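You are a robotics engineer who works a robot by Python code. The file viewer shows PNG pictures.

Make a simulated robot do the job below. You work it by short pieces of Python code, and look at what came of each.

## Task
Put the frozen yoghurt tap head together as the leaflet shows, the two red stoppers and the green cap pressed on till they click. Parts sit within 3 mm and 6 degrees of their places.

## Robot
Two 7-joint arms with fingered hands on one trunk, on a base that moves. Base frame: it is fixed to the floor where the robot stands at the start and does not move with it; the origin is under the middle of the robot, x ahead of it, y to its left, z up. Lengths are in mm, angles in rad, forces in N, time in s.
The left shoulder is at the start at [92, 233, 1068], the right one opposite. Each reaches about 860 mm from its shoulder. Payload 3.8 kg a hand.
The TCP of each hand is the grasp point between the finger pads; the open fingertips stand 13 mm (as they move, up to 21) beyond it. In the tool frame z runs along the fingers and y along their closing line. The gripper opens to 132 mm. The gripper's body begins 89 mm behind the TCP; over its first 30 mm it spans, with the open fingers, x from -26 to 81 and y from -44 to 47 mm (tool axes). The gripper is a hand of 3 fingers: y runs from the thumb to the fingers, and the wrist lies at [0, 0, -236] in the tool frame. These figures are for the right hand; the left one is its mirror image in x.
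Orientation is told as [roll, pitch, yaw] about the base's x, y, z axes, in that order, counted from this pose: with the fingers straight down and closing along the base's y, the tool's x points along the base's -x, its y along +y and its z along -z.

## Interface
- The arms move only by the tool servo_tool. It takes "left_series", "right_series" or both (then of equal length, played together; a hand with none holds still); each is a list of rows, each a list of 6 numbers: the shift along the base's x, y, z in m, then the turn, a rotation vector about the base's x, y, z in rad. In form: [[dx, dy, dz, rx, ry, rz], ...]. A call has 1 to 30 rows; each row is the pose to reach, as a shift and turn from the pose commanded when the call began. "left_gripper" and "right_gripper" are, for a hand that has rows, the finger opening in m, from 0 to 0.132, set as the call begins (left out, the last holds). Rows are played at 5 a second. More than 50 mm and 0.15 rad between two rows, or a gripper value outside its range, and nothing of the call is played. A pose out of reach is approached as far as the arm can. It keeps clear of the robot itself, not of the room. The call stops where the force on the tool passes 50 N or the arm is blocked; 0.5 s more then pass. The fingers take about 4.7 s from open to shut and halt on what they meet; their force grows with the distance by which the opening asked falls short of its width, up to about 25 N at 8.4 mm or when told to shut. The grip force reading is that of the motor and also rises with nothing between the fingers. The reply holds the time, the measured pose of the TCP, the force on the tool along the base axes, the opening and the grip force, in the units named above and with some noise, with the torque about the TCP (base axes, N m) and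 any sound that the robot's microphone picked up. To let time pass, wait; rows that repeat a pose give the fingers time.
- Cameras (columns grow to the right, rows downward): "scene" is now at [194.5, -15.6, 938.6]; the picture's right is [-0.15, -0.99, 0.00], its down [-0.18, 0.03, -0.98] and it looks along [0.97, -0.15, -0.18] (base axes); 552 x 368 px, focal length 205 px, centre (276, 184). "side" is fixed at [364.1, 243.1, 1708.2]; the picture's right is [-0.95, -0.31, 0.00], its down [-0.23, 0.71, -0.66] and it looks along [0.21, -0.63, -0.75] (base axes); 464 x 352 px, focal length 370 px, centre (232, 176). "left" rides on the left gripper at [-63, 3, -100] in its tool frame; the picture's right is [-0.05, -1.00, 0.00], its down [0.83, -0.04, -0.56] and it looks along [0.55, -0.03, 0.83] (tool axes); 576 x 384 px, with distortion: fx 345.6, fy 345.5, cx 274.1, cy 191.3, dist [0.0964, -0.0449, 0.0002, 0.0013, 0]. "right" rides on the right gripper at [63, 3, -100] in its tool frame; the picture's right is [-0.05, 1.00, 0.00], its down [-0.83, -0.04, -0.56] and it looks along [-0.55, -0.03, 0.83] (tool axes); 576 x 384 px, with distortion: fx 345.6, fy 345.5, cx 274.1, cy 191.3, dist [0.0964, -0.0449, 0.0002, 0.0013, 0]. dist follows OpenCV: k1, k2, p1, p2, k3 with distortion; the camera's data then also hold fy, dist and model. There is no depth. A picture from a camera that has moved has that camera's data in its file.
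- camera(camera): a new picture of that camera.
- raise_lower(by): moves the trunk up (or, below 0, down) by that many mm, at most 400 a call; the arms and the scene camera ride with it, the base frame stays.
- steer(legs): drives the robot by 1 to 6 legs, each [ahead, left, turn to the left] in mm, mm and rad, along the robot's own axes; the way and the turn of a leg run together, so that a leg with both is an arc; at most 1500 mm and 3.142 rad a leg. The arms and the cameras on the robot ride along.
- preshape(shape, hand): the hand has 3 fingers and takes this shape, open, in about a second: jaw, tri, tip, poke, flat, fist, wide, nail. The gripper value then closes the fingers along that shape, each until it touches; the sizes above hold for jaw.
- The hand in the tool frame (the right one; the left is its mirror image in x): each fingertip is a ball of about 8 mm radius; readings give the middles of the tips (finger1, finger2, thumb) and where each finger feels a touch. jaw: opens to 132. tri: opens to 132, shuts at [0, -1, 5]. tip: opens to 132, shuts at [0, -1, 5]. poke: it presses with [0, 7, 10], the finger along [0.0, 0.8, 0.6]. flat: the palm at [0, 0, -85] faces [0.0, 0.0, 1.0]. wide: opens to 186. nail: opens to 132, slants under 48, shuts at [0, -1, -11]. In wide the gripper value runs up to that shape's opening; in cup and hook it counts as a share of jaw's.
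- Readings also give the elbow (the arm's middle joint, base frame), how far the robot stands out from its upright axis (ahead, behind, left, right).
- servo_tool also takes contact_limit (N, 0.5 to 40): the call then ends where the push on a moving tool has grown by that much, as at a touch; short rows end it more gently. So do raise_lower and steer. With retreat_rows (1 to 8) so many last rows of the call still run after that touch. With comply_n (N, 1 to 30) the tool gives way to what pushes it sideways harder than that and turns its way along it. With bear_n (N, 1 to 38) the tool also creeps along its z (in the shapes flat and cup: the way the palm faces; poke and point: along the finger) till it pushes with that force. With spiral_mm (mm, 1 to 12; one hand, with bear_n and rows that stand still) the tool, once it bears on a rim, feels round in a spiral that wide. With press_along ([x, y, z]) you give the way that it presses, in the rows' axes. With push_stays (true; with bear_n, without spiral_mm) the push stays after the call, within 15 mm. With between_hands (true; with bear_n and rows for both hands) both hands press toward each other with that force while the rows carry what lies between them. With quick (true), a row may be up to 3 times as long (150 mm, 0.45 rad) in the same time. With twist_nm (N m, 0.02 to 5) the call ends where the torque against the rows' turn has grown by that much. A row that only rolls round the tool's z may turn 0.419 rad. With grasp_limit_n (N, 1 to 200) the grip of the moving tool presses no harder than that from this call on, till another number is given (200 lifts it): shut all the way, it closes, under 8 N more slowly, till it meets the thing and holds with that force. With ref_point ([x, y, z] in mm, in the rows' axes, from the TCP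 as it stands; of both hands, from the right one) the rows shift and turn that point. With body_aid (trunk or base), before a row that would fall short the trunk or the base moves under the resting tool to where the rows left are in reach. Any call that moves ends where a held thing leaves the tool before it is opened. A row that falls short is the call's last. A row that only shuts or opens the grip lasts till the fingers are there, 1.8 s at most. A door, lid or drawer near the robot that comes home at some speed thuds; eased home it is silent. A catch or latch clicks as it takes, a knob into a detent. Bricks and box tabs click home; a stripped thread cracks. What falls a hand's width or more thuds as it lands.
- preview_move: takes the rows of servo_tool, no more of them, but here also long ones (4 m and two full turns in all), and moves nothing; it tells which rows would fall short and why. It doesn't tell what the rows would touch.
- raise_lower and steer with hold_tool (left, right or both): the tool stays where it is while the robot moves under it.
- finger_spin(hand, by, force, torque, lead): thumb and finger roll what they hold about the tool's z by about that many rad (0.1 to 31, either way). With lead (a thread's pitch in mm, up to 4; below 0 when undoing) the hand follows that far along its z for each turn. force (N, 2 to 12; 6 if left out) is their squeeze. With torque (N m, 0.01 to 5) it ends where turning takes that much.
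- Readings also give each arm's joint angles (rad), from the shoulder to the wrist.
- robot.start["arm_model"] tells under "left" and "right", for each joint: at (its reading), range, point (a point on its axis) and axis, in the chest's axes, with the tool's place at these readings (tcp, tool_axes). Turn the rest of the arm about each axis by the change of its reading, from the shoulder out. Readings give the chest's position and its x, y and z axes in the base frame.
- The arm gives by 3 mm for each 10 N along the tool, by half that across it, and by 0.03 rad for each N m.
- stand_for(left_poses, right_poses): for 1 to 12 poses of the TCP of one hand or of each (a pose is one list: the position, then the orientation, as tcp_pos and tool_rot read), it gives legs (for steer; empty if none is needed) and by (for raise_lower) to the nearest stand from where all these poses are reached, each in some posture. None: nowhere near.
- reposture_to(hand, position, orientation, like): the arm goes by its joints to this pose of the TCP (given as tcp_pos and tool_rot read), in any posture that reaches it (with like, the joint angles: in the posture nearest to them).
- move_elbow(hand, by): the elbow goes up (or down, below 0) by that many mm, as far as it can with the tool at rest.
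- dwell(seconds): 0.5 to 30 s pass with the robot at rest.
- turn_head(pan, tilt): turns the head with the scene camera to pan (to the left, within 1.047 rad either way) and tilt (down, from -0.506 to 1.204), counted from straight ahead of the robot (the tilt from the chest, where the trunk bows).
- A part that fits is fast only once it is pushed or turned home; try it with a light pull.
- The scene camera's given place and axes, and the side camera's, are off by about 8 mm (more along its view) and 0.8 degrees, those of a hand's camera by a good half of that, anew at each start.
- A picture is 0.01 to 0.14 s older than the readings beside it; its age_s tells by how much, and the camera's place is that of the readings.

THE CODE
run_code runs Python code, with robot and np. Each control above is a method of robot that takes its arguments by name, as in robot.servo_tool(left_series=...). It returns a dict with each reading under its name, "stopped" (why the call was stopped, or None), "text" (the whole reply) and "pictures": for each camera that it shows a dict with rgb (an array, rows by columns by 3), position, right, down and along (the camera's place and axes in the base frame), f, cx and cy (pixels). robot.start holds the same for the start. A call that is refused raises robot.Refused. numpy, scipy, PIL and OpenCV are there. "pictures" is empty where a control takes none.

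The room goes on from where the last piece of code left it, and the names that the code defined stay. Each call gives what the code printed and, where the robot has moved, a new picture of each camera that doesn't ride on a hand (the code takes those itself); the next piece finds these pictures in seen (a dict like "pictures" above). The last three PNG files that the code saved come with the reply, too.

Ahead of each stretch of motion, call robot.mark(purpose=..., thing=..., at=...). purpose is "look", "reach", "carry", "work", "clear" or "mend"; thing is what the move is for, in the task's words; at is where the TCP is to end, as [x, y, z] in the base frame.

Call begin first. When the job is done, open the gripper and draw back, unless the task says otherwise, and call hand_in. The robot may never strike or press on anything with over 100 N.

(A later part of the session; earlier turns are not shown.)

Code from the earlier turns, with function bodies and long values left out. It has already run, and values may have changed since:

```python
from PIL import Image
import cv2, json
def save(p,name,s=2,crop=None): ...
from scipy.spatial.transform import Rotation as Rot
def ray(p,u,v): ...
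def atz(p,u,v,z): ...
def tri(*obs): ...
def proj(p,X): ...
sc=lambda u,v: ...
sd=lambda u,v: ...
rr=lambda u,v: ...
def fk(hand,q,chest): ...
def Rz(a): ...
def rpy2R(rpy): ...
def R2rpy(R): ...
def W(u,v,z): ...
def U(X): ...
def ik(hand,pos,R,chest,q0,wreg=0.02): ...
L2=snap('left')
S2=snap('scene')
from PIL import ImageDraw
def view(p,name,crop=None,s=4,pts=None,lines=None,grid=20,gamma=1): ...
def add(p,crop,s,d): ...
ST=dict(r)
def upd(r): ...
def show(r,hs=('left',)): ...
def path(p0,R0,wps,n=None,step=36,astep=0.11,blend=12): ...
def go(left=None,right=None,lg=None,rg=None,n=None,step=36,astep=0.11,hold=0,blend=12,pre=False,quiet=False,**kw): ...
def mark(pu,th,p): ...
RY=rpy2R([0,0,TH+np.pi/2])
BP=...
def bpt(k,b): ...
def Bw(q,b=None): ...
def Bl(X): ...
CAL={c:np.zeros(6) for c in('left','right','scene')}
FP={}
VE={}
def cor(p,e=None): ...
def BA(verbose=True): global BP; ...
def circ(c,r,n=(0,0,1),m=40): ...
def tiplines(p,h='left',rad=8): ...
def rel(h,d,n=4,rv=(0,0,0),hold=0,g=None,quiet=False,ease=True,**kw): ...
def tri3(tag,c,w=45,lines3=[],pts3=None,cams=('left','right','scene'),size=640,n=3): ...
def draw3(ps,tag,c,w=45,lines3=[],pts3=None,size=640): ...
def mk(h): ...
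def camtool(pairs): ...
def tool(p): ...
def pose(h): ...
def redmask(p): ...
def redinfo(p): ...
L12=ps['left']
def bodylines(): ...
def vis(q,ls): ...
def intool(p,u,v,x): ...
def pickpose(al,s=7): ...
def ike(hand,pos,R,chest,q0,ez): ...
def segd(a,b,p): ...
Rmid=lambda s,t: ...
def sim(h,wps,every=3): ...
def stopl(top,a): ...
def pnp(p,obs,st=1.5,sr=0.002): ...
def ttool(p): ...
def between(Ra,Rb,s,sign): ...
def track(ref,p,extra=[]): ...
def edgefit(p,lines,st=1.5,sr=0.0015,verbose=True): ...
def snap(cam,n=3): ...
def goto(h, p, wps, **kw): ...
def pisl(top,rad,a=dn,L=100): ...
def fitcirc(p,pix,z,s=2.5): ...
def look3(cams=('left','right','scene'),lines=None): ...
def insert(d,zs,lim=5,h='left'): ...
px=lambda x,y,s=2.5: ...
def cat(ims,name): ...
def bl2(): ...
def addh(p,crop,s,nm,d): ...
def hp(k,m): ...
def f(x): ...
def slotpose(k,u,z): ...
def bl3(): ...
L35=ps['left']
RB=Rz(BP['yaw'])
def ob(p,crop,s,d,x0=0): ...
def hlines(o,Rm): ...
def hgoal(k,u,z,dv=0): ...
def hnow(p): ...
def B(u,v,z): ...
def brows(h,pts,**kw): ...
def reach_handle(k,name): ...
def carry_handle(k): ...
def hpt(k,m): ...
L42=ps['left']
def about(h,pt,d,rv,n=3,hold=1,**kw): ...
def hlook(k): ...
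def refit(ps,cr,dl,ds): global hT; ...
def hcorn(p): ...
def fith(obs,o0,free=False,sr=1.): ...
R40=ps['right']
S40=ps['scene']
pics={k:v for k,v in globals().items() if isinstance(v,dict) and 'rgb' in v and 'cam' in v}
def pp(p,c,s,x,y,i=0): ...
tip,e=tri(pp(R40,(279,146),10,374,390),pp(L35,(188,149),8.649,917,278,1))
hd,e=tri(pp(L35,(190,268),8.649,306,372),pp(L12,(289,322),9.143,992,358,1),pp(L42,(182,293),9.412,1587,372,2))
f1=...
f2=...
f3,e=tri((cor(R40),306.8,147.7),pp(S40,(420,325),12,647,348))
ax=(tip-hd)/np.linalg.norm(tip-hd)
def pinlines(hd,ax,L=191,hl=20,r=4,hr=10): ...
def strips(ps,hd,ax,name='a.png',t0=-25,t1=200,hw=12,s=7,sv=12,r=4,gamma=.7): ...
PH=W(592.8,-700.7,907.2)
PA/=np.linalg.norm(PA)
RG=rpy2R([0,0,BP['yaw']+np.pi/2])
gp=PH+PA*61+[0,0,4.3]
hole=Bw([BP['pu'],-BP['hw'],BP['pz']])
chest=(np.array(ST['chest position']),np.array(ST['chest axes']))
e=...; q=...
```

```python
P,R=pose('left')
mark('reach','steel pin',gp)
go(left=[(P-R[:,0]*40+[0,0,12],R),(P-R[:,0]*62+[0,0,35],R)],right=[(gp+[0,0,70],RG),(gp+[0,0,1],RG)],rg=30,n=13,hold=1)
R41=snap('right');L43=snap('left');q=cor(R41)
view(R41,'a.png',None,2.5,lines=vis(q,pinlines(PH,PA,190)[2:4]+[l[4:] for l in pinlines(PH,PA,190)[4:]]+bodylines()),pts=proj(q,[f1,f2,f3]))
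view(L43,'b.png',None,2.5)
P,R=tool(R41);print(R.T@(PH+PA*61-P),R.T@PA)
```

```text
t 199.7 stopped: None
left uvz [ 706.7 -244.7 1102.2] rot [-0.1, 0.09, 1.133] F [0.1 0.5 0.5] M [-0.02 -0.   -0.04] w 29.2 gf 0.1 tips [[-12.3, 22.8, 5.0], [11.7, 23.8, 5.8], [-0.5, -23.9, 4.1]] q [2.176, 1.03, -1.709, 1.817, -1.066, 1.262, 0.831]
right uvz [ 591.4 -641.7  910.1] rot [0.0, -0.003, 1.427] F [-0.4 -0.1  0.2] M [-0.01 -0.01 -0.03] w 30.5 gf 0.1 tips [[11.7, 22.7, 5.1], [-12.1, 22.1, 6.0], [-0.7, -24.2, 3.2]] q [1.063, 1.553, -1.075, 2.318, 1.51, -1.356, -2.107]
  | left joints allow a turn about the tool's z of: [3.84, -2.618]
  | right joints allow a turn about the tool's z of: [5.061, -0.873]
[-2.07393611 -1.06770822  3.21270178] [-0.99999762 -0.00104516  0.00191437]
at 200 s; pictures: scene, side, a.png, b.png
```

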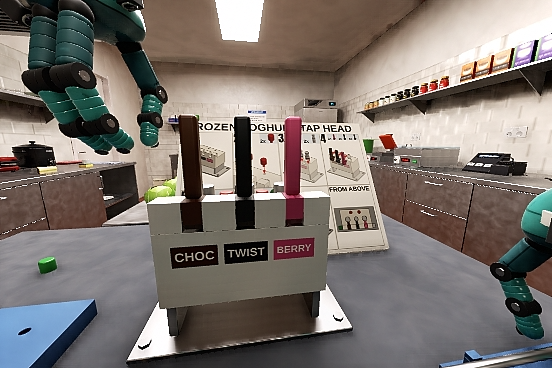

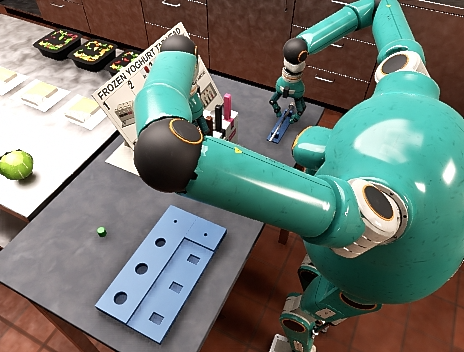

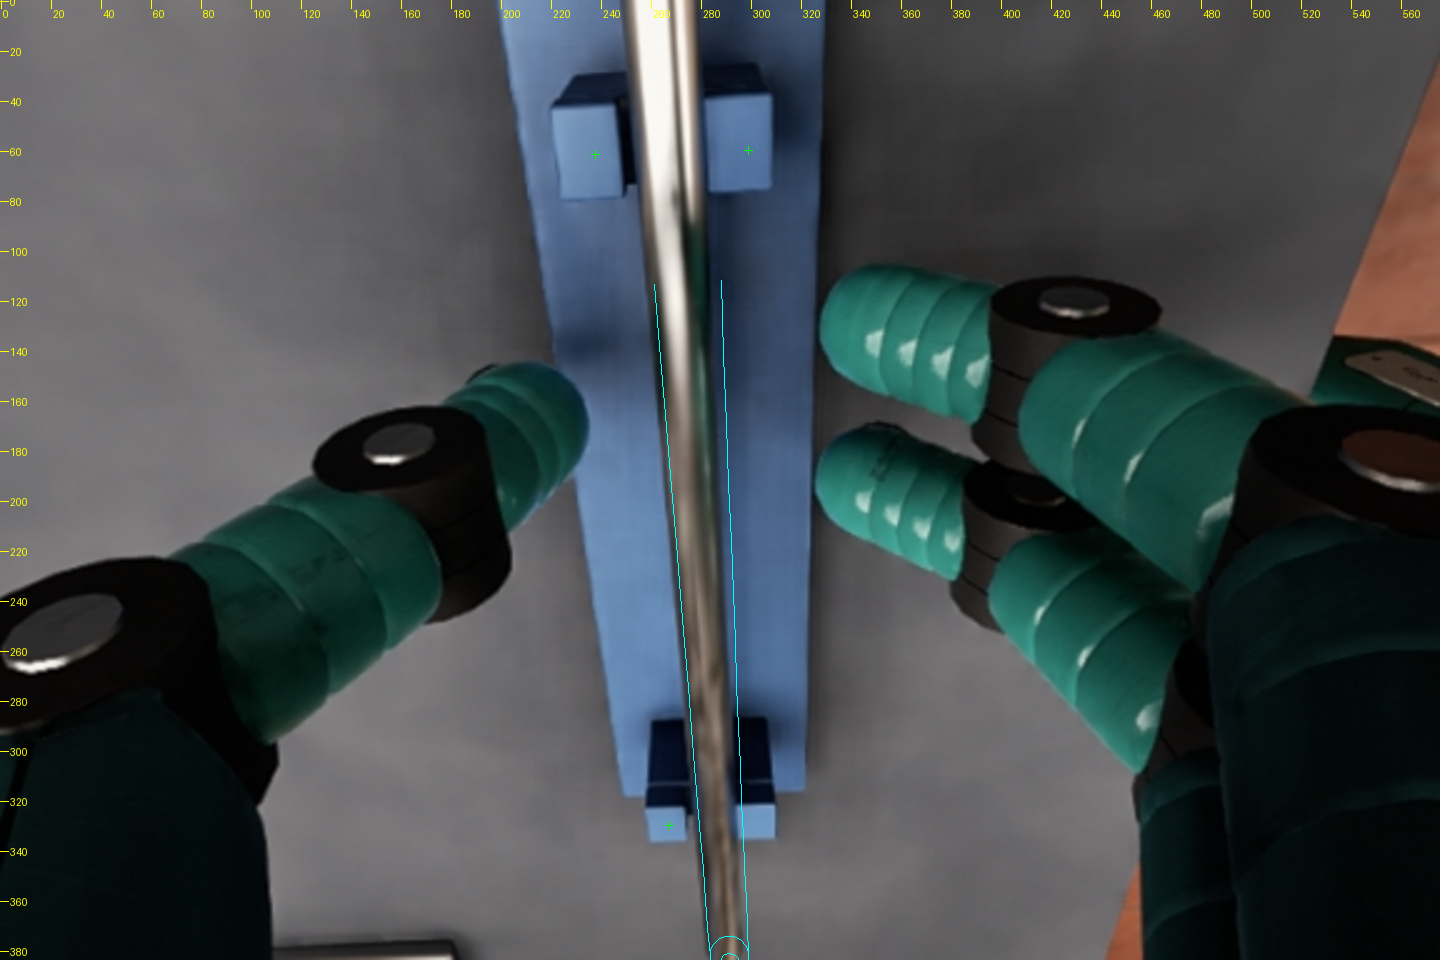

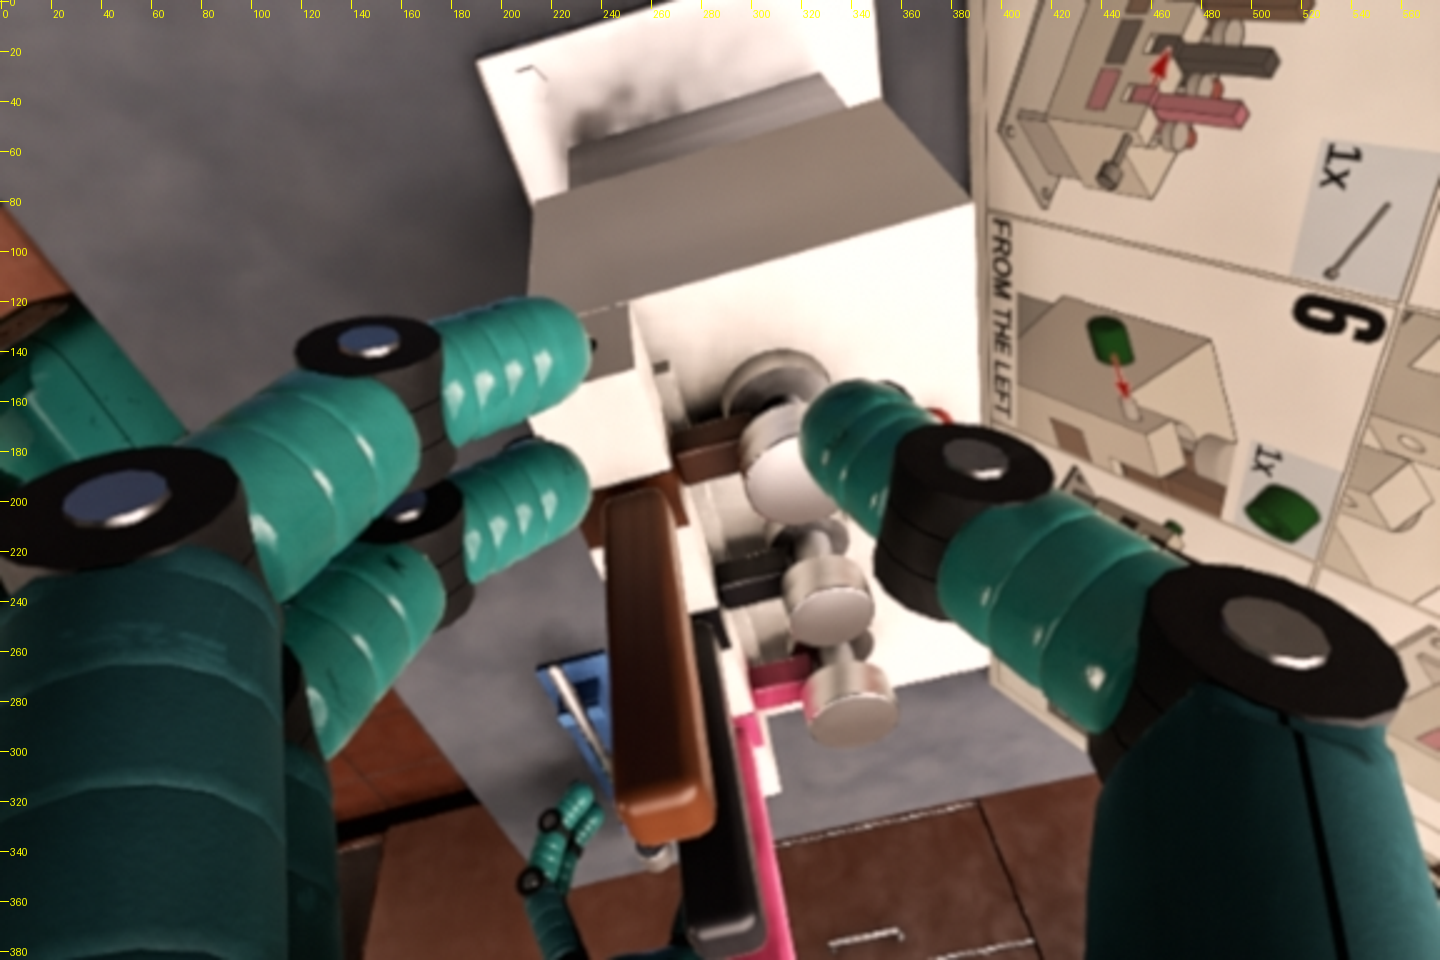

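```python
ims=[]
for p,h in((R41,'right'),(L43,'left')):
    q=cor(p);P,R=tool(p);T=[P+R@np.array(t) for t in ST[[k for k in ST if k.startswith(h) and 'tips' in k][0]]]
    ims.append(view(p,'tmp.png',(170,90,400,240),4,lines=[proj(q,circ(t,6.3,(t-q['position'])/np.linalg.norm(t-q['position']))) for t in T],pts=proj(q,T)))
cat(ims,'a.png')
S41=snap('scene');track(S2,S41);P,R=tool(R41);T=[P+R@np.array(t) for t in ST[[k for k in ST if k.startswith('right') and 'tips' in k][0]]];q=cor(S41)
view(S41,'b.png',(480,300,552,368),12,gamma=.6,lines=[proj(q,circ(t,6.3,(t-q['position'])/np.linalg.norm(t-q['position']))) for t in T]+vis(q,pinlines(PH,PA,190)),pts=proj(q,T),grid=10)
for a,b in [((305.3,13.5),(588,151)),((325.8,12.2),(739,142)),((306.8,147.7),(667,823)),((323.6,146.9),(756,821))]:
    X,e=tri((cor(R40),*a),(cor(R41),*px(*b)));print(U(X),e)
print(U(tri(pp(S40,(420,325),12,647,348),(cor(R41),*px(667,823)))[0]))
```

```text
track 4 [-0.2002  0.11    0.0764 -0.0001 -0.0004 -0.0002] 0.12
[ 602.58353862 -676.64908113  907.8       ] [0.2, 0.2]
[ 585.91937854 -676.13355327  904.8       ] [0.2, 0.2]
[ 601.56467774 -556.14824328  906.2       ] [0.2, 0.2]
[ 584.7625387  -556.05811147  906.2       ] [0.5, 0.5]
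[ 601.48647403 -556.96914777  906.6       ]
at 200 s; pictures: tmp.png, a.png, b.png
```

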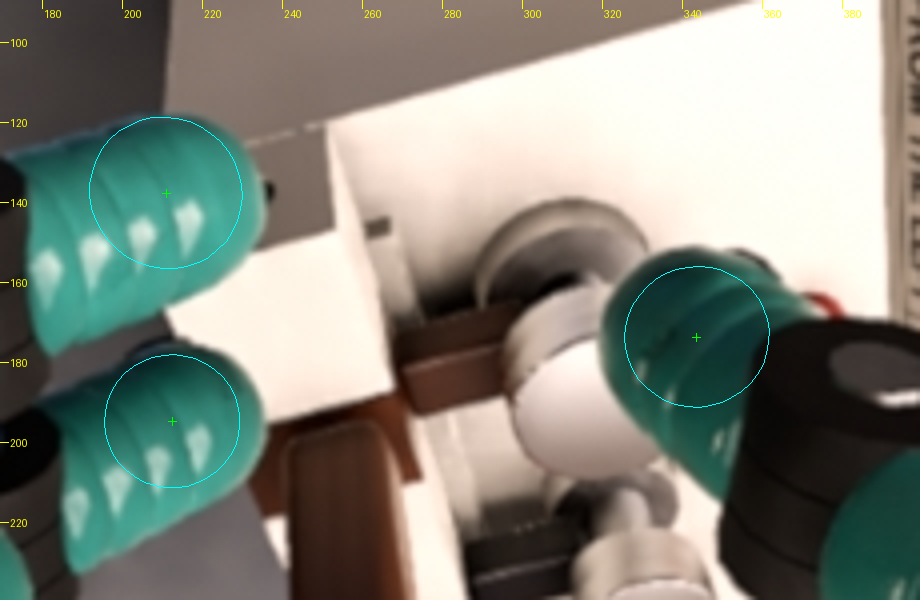

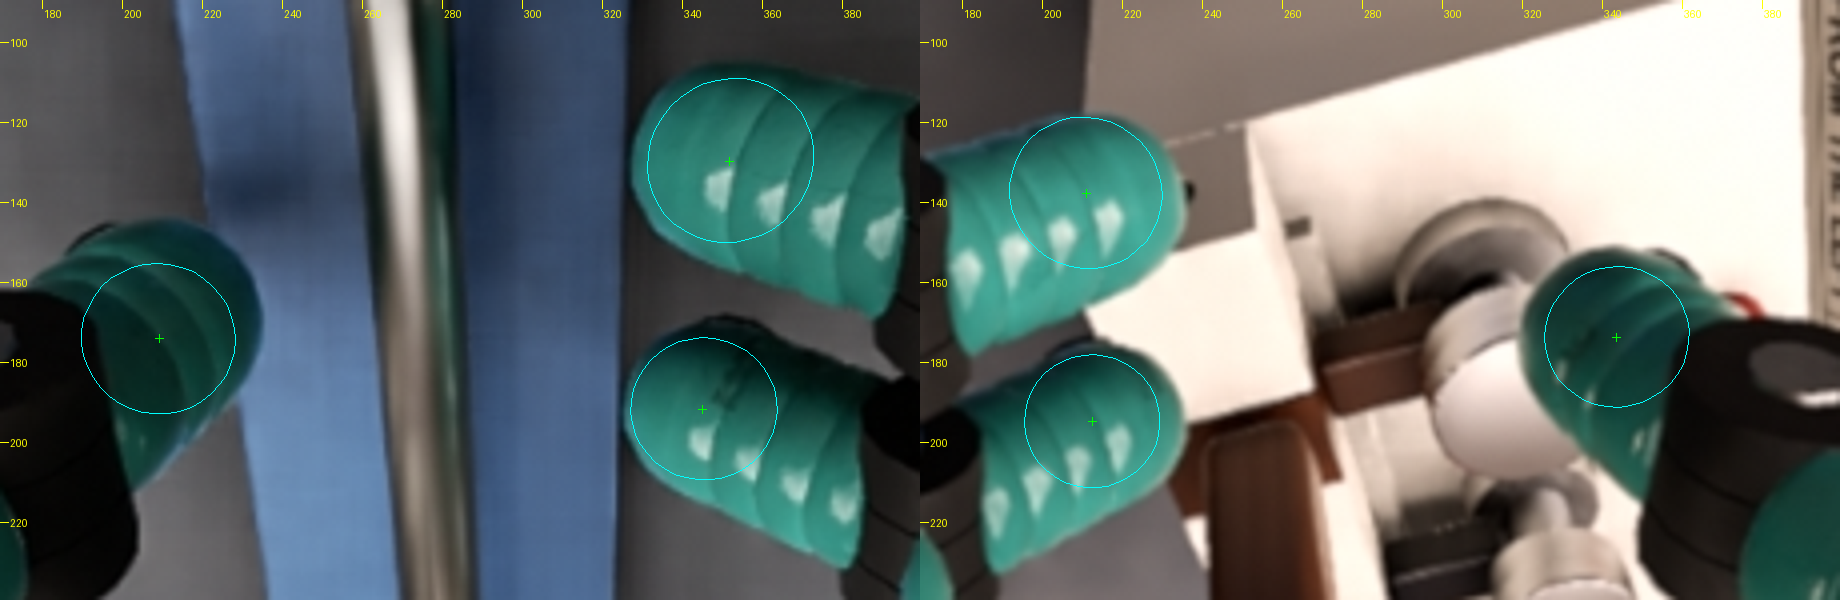

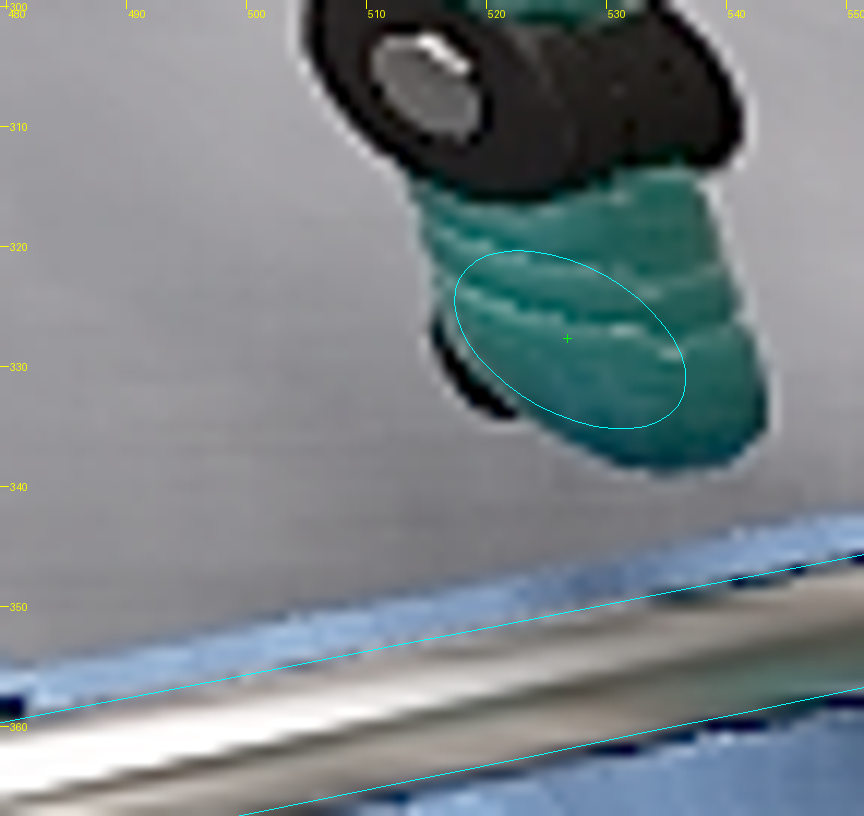

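```python
rel('right',B(2.4,10,0.3),n=2,g=0,hold=6,grasp_limit_n=12)
R42=snap('right');q=cor(R42)
view(R42,'a.png',(150,0,420,384),3.5,pts=proj(q,[f1,f2,f3]))
P,R=tool(R42);print(R.T@(PH+PA*70-P),R.T@PA)
```

```text
t 201.5 stopped: None
right uvz [ 592.7 -630.5  910.7] rot [0.0, -0.003, 1.427] F [-0.2  0.9 -0.1] M [ 0.01 -0.01 -0.03] w 5.1 gf 12.2 tips [[12.3, 9.2, 4.8], [-12.1, 10.3, 5.2], [-0.8, -8.5, 4.6]] q [1.079, 1.513, -1.075, 2.318, 1.501, -1.377, -2.07]
  | left_mean force: [0.07, -0.12, 0.17]
  | right_mean force: [0.06, -0.07, 0.27]
  | right_touch: [[11.6, 5.2, 5.4], [-11.7, 5.6, 5.4], [0.5, -2.5, 4.2]]
  | right joints allow a turn about the tool's z of: [5.061, -0.873]
[-0.12686976  1.99605563  3.8073841 ] [-0.9999944  -0.00054621  0.00330185]
at 202 s; pictures: scene, side, a.png
```

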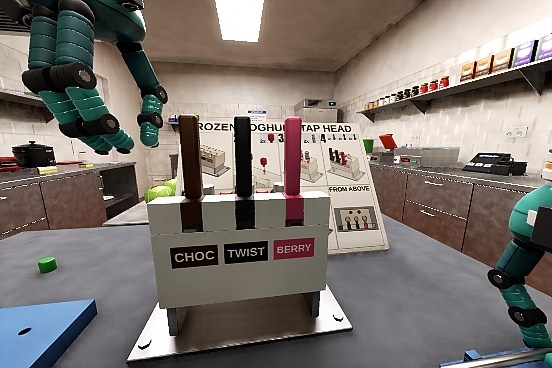

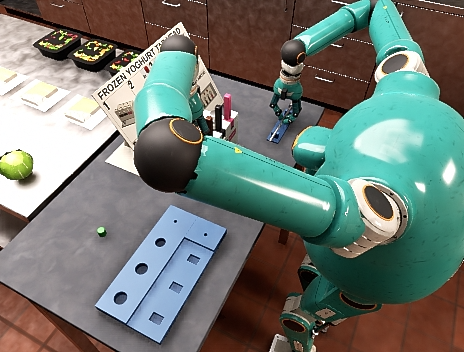

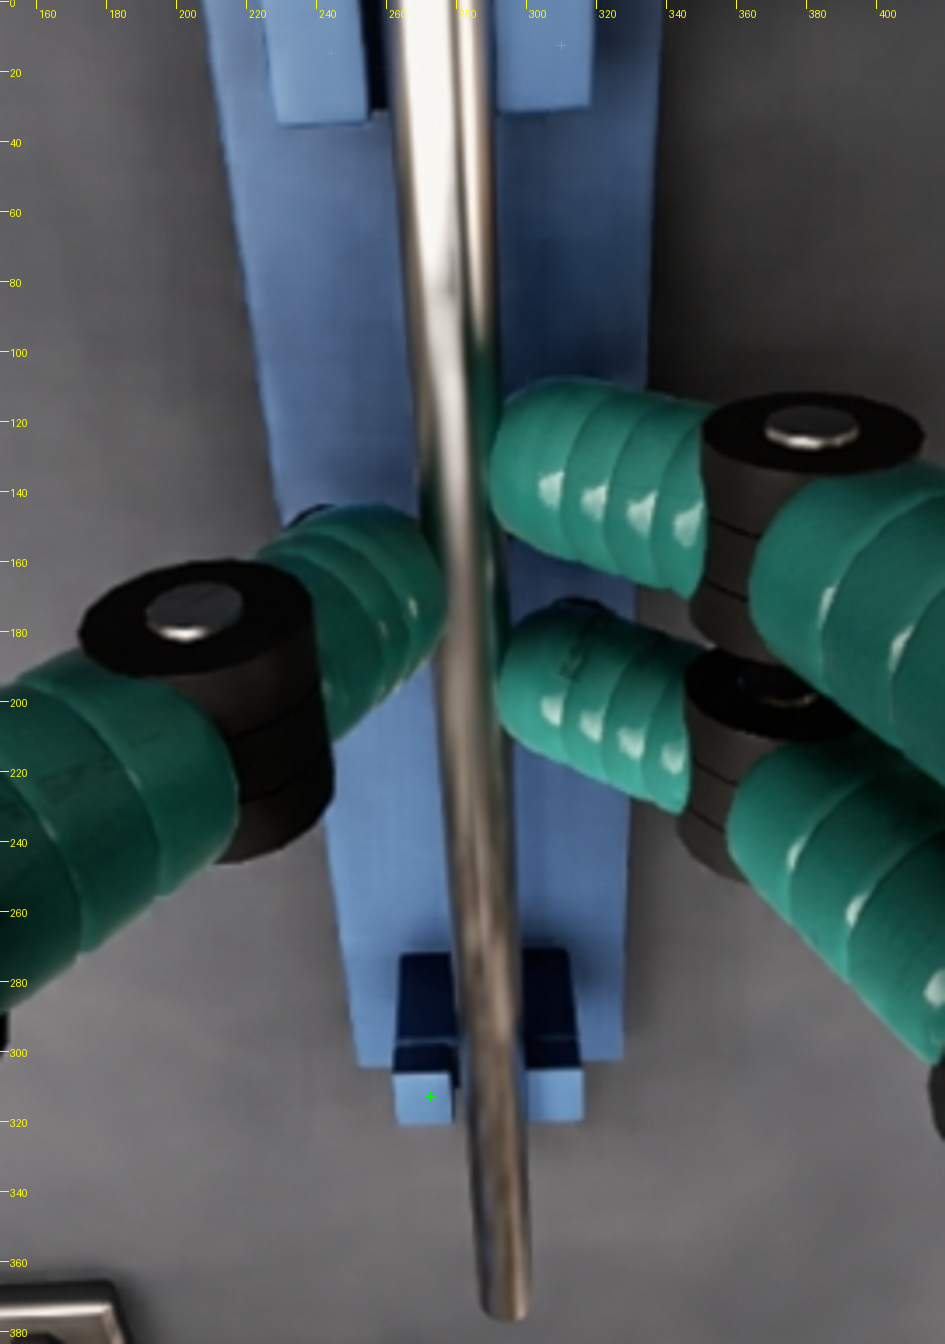

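```python
mark('carry','steel pin',hole+B(0,-130,4.3))
rel('right',[0,0,14],n=3,hold=1)
R43=snap('right');q=cor(R43)
cat([view(p,'t.jpg',(200,0,380,384),3.5) for p in (R42,R43)],'a.png')
```

```text
t 202.4 stopped: None
right uvz [ 594.7 -630.9  925.7] rot [-0.001, -0.005, 1.427] F [ 0.4  0.9 -1. ] M [0.02 0.   0.  ] w 4.0 gf 11.9 tips [[12.3, 9.2, 4.8], [-12.1, 10.3, 5.2], [-0.8, -8.5, 4.6]] q [1.101, 1.529, -1.054, 2.321, 1.541, -1.398, -2.077]
  | right_touch: [[11.9, 4.9, 5.3], [-11.9, 4.5, 5.1], [0.2, -2.9, 4.6]]
  | right joints allow a turn about the tool's z of: [5.061, -0.873]
at 202 s; pictures: scene, side, a.png
```

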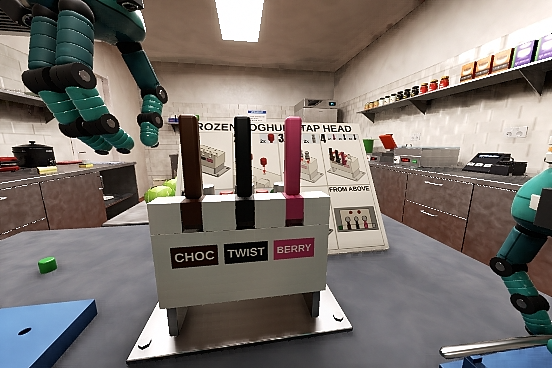

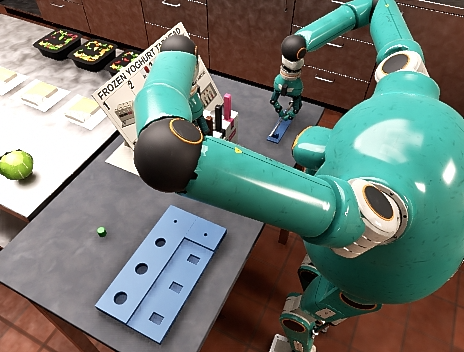

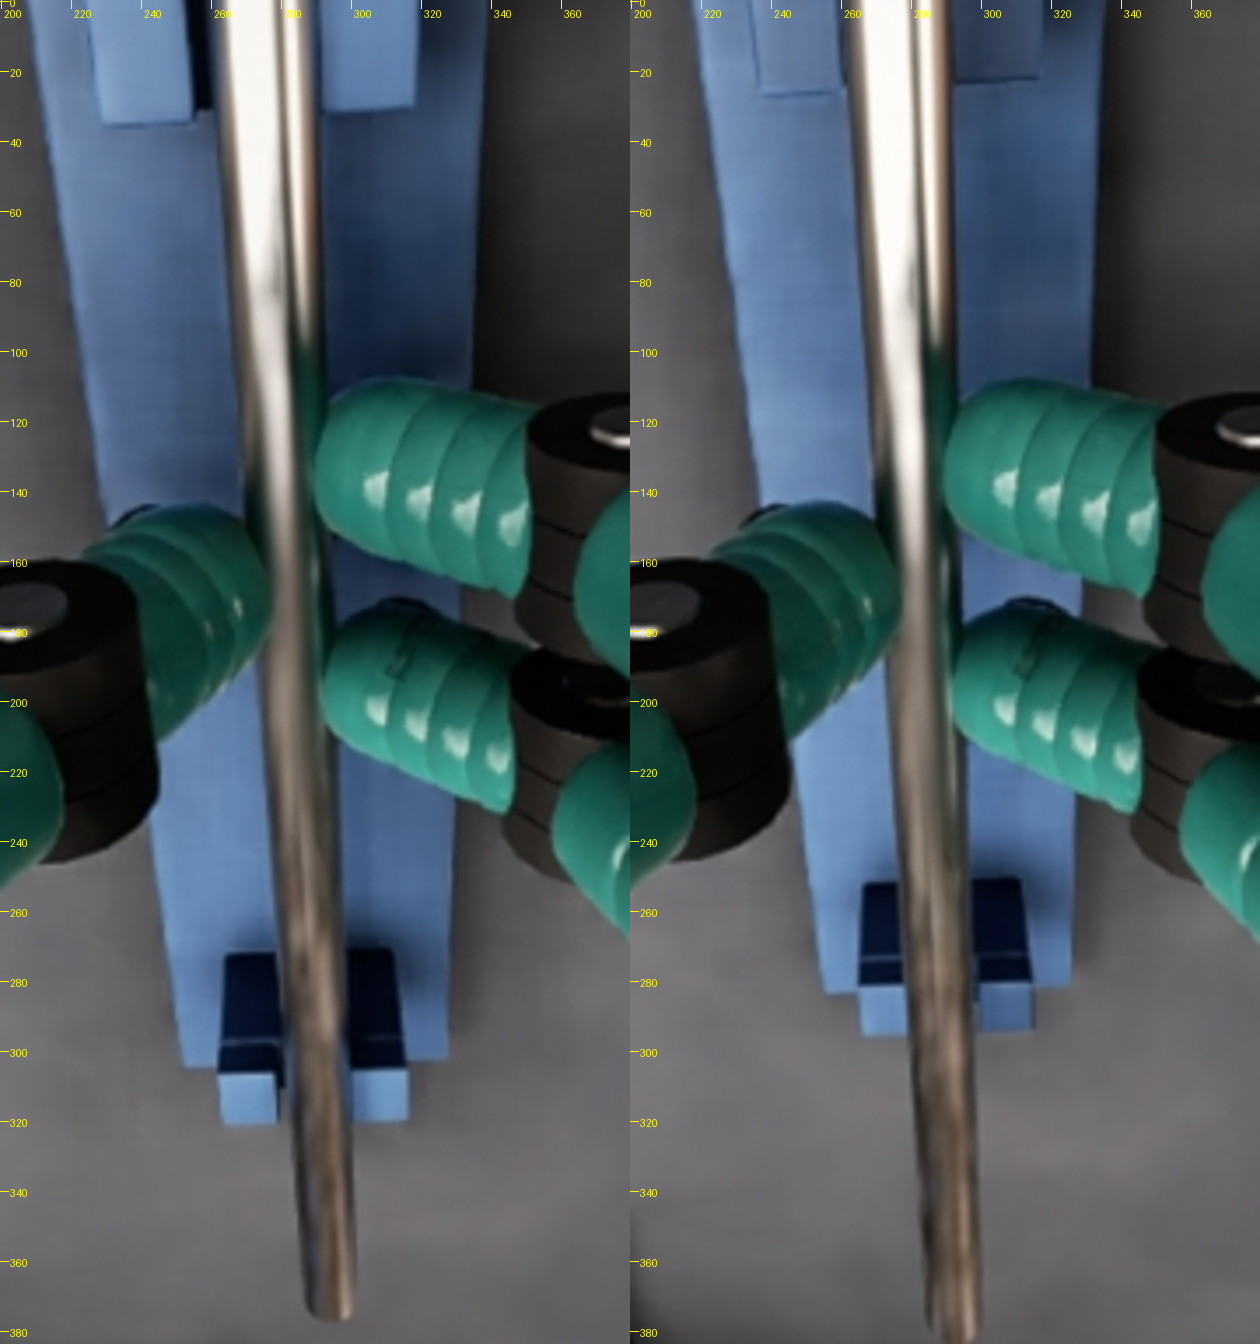

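```python
import time
time.sleep(1)
R44=snap('right')
cat([view(p,'t.jpg',(260,320,330,384),8) for p in (R42,R43,R44)],'a.png')
print(R43.get('age_s'),R44.get('age_s'))
S42=snap('scene');track(S2,S42)
P,R=tool(R44)
strips(dict(R=R44,S=S42),P+R@[70,1.2,6.5],R@[-1,0,-.03],'b.png')
```

```text
0.041 0.041
track 4 [-0.18    0.1267  0.0535 -0.0001 -0.0005 -0.0004] 0.13
R [ 1.    -0.002  0.008]
S [ 0.818 -0.021  0.574]
at 202 s; pictures: a.png, b.png
```

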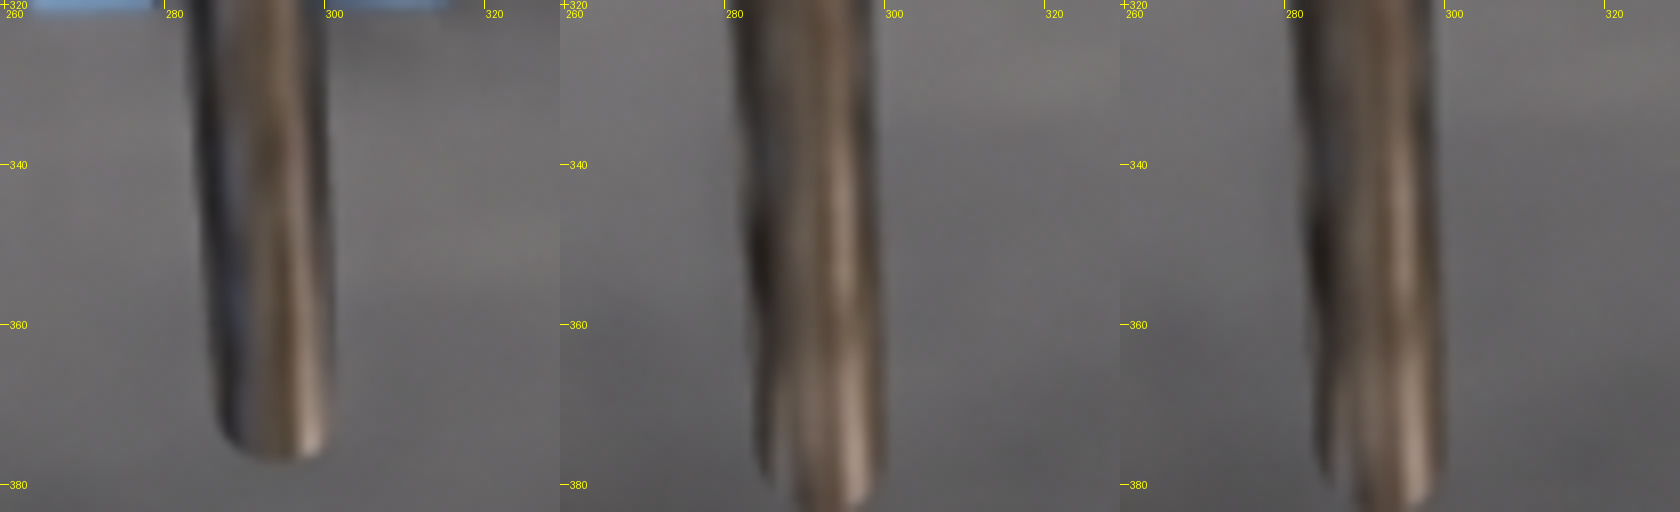

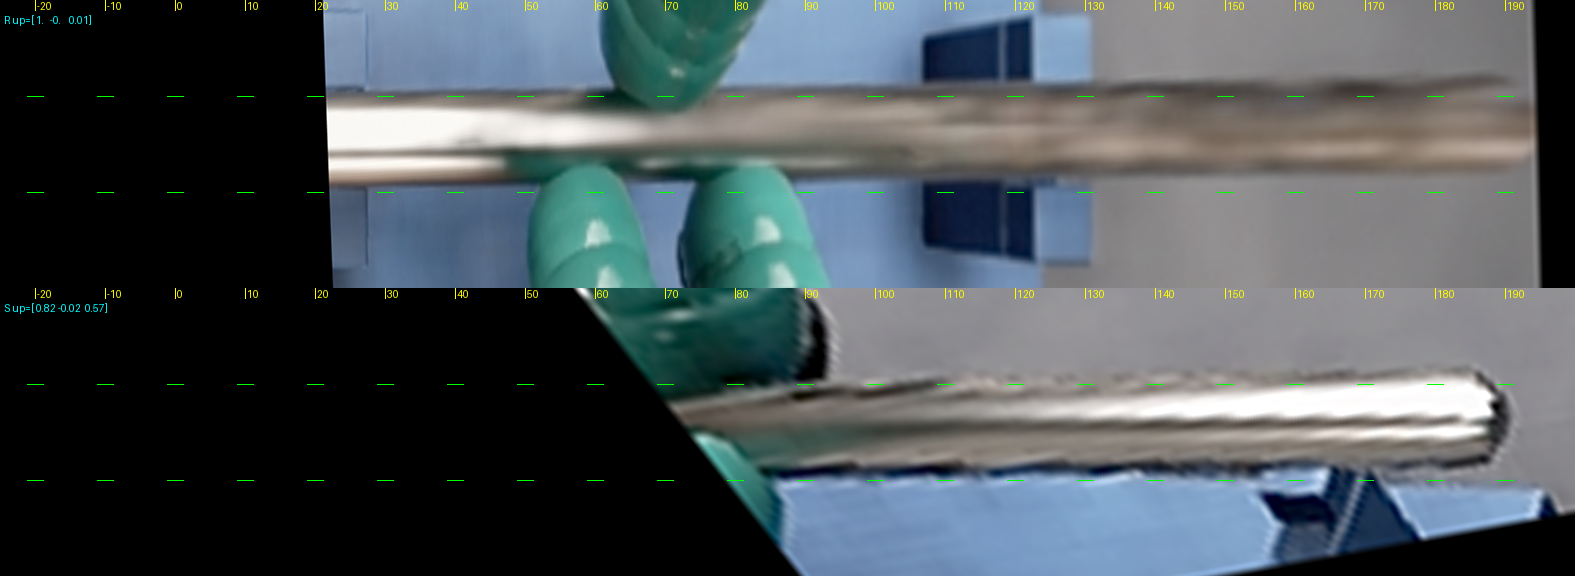

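```python
def nrm(v): return np.array(v,float)/np.linalg.norm(v)
pT=(np.array([70,1.0,6.8]),nrm([-1,-.007,-.035]));PL=190
def pgoal(dep,R0=None,du=0,dz=0):
    R0=pose('right')[1] if R0 is None else R0
    a=R0@pT[1];w=np.cross(a,RB[:,1]);Rt=Rot.from_rotvec(w).as_matrix()@R0
    return hole+B(du,dep-PL,dz)-Rt@pT[0],Rt
def pnow(p):
    P,R=ttool(p);h=P+R@pT[0];a=R@pT[1];print('tip',(RB.T@(h+a*PL-hole)).round(2),'dir',(RB.T@a).round(4));return h,a
P,R=pose('right');g=pgoal(-10)
go(right=[(P+W(15,3,35),R),(g[0]+B(-8,-10,-4),g[1]),g],step=20,blend=8,hold=1)
def plook(t0=60,t1=215,s=10):
    ps={c:snap(c) for c in('right','scene','left')};track(S2,ps['scene']);edgefit(ps['left'],bl3())
    h,a=pnow(ps['right'])
    dep=(RB.T@(h+a*PL-hole))[1]
    strips(ps,hole+B(0,-PL,0),RB[:,1],'a.png',t0=t0,t1=t1,s=s)
    return ps
ps=plook()
q=cor(ps['right']);view(ps['right'],'b.png',(120,230,380,384),6,gamma=.8,lines=vis(q,bodylines()+[circ(hole,4.3,RB[:,1])]))
```

```text
t 204.7 stopped: None
right uvz [ 685.7 -572.  1029.4] rot [-0.001, 0.041, 1.436] F [-0.9  0.5 -1.4] M [ 0.01  0.02 -0.01] w 4.0 gf 12.1 tips [[12.3, 9.2, 4.8], [-12.1, 10.3, 5.2], [-0.8, -8.5, 4.6]] q [1.456, 1.22, -1.025, 1.972, 1.696, -1.728, -2.066]
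  | right_touch: [[12.2, 5.3, 5.6], [-11.4, 4.2, 5.3], [-0.8, -3.2, 3.8]]
  | right joints allow a turn about the tool's z of: [5.061, -0.873]
track 4 [-0.1799  0.1267  0.0536 -0.0001 -0.0005 -0.0004] 0.13
edgefit 199 [ 0.271   0.781  -0.1918  0.0017 -0.0007  0.0014] med 0.35 shift uvz [ 0.07 -0.34  0.53]
tip [-1.06 -8.73 -0.42] dir [ 0.0007  1.     -0.009 ]
right [1.    0.    0.022]
scene [ 0.308 -0.     0.951]
left [ 0.983 -0.    -0.182]
at 205 s; pictures: scene, side, a.png, b.png
```

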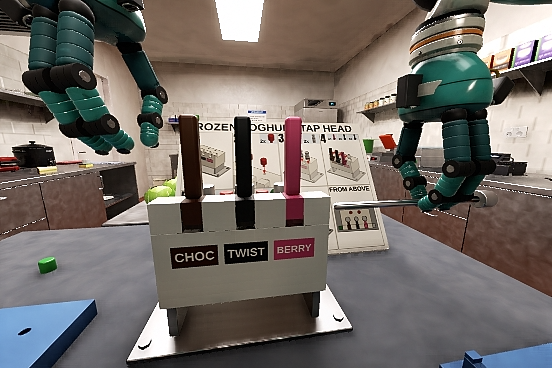

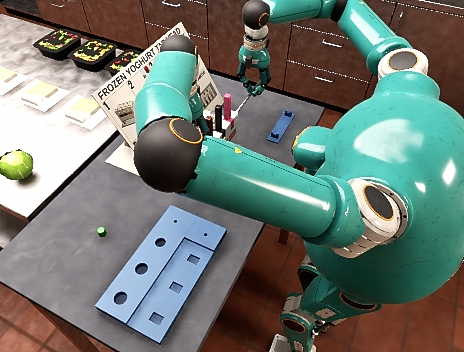

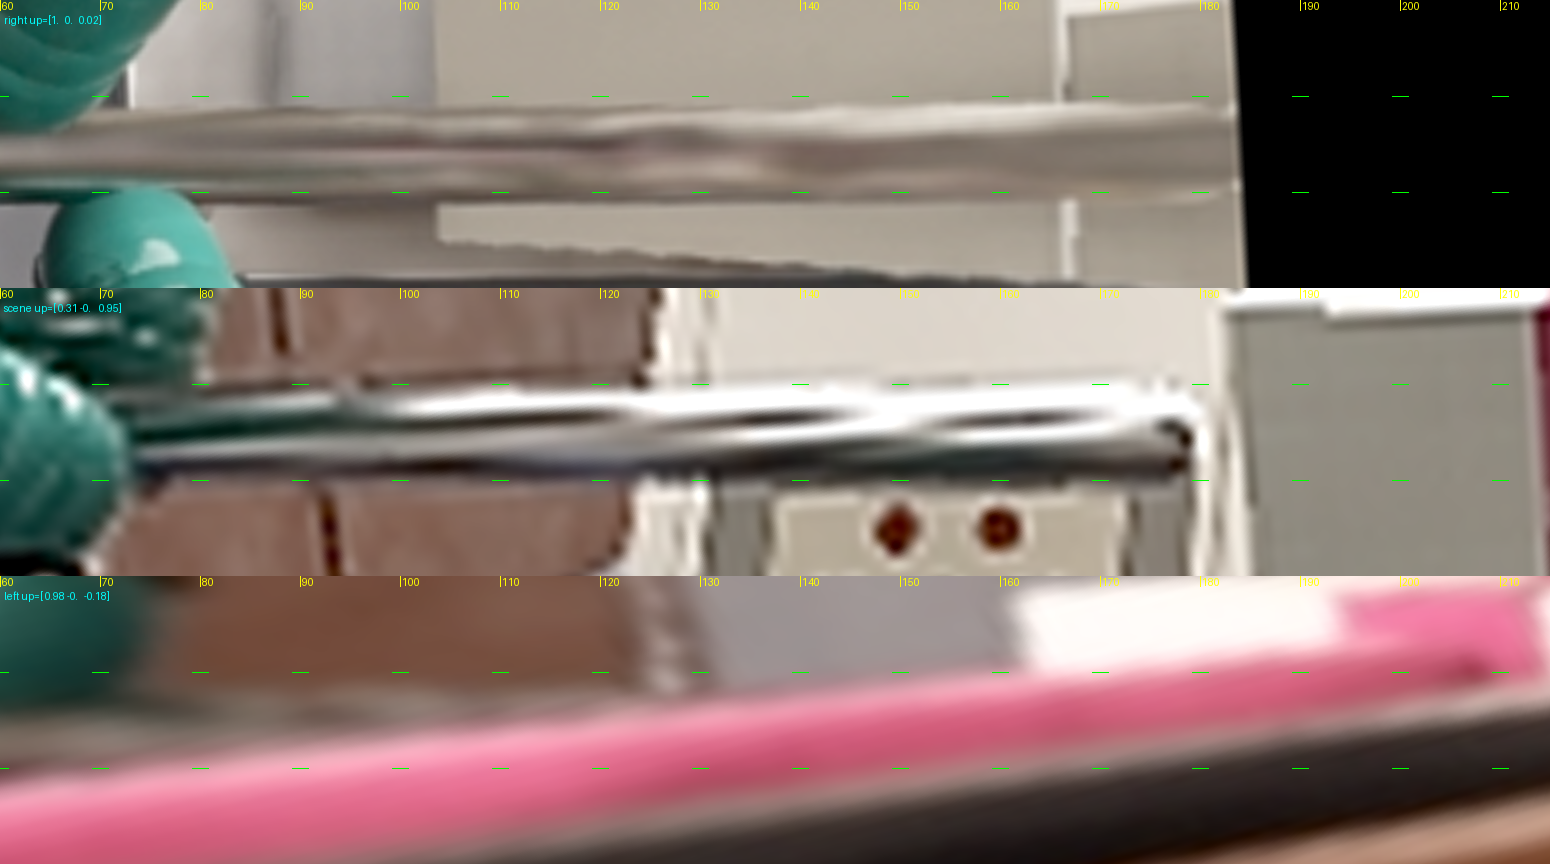

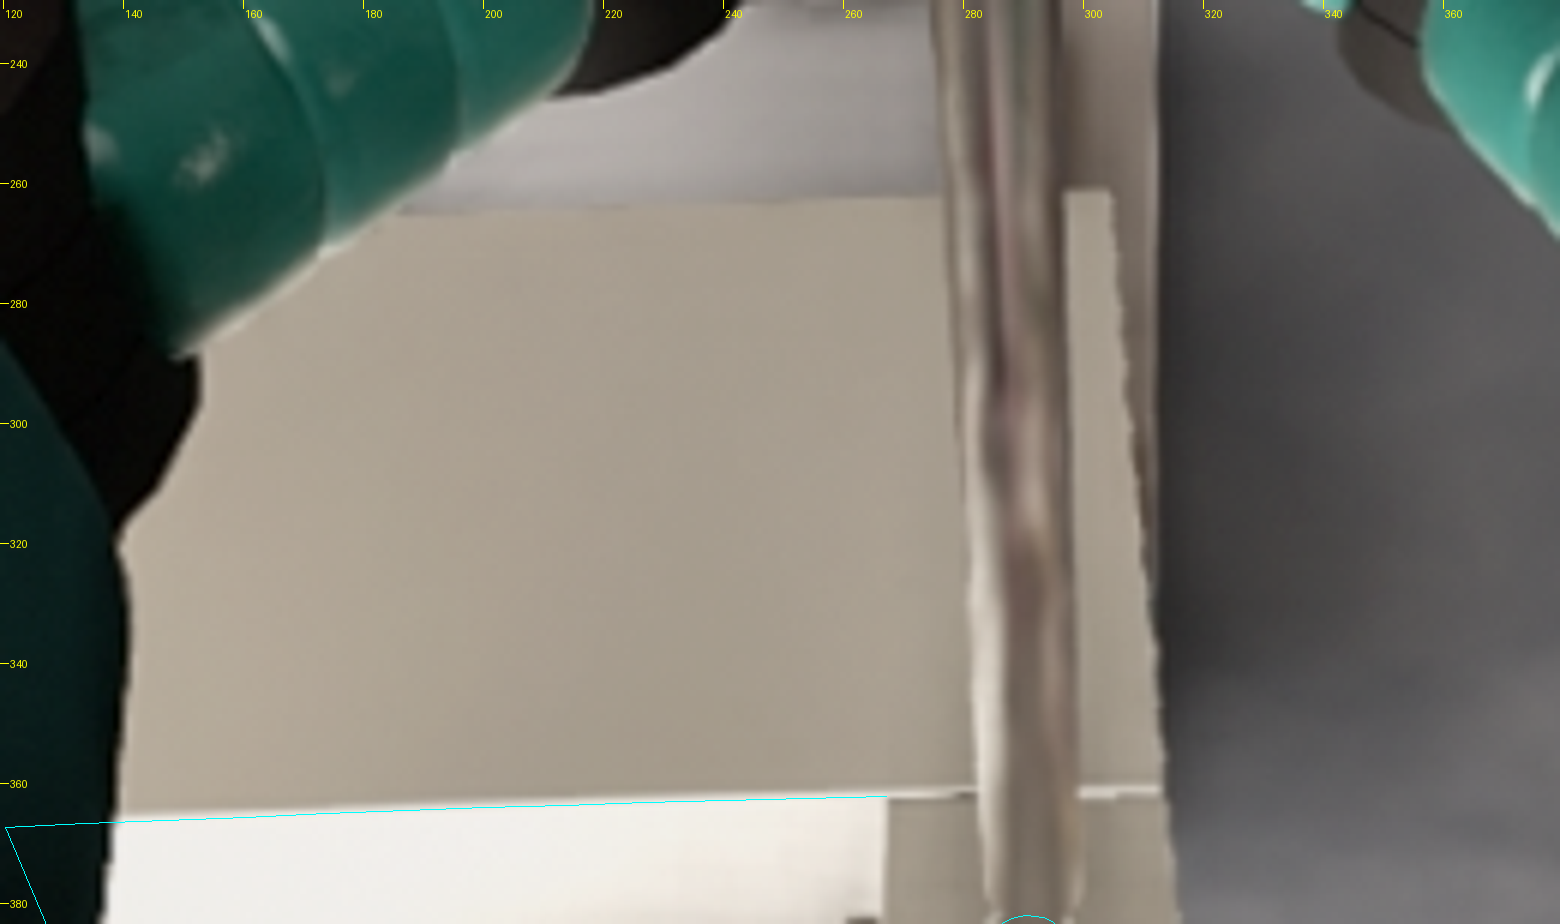

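```python
mark('work','steel pin',pgoal(92)[0])
brows('right',[(0.5,3,0),(0.5,7,0),(0.5,11,0),(0.5,15,0),(0.5,20,0),(0.5,25,0),(0.5,30,0),(0.5,30,0),(0.5,30,0)],contact_limit=4)
ps=plook(t0=0,t1=200,s=8)
q=cor(ps['right']);view(ps['right'],'b.png',(120,230,380,384),6,gamma=.8,lines=vis(q,bodylines()+[circ(hole,4.3,RB[:,1])]))
```

```text
t 206.7 stopped: None
right uvz [ 686.4 -544.4 1030.7] rot [-0.002, 0.041, 1.437] F [-0.6  0.4 -1.7] M [-0.02 -0.04 -0.02] w 3.9 gf 12.1 tips [[12.3, 9.2, 4.8], [-12.1, 10.3, 5.2], [-0.8, -8.5, 4.6]] q [1.482, 1.141, -1.033, 1.96, 1.688, -1.74, -2.002]
  | left_mean force: [0.07, -0.21, -0.37]
  | right_mean force: [-0.09, -0.01, -1.2]
  | right_touch: [[12.0, 4.4, 5.4], [-10.9, 5.1, 4.8], [0.2, -2.6, 4.1]]
  | right joints allow a turn about the tool's z of: [5.061, -0.873]
track 4 [-0.1705  0.0929  0.0602 -0.0001 -0.0007 -0.0006] 0.15
edgefit 202 [ 0.267   0.9546 -0.113   0.0024 -0.0007  0.0016] med 0.42 shift uvz [ 0.03 -0.46  0.53]
tip [ 0.86 20.06 -1.02] dir [-0.0005  1.     -0.0067]
right [ 1.    -0.     0.003]
scene [ 0.309 -0.     0.951]
left [ 0.983  0.    -0.182]
at 207 s; pictures: scene, side, a.png, b.png
```

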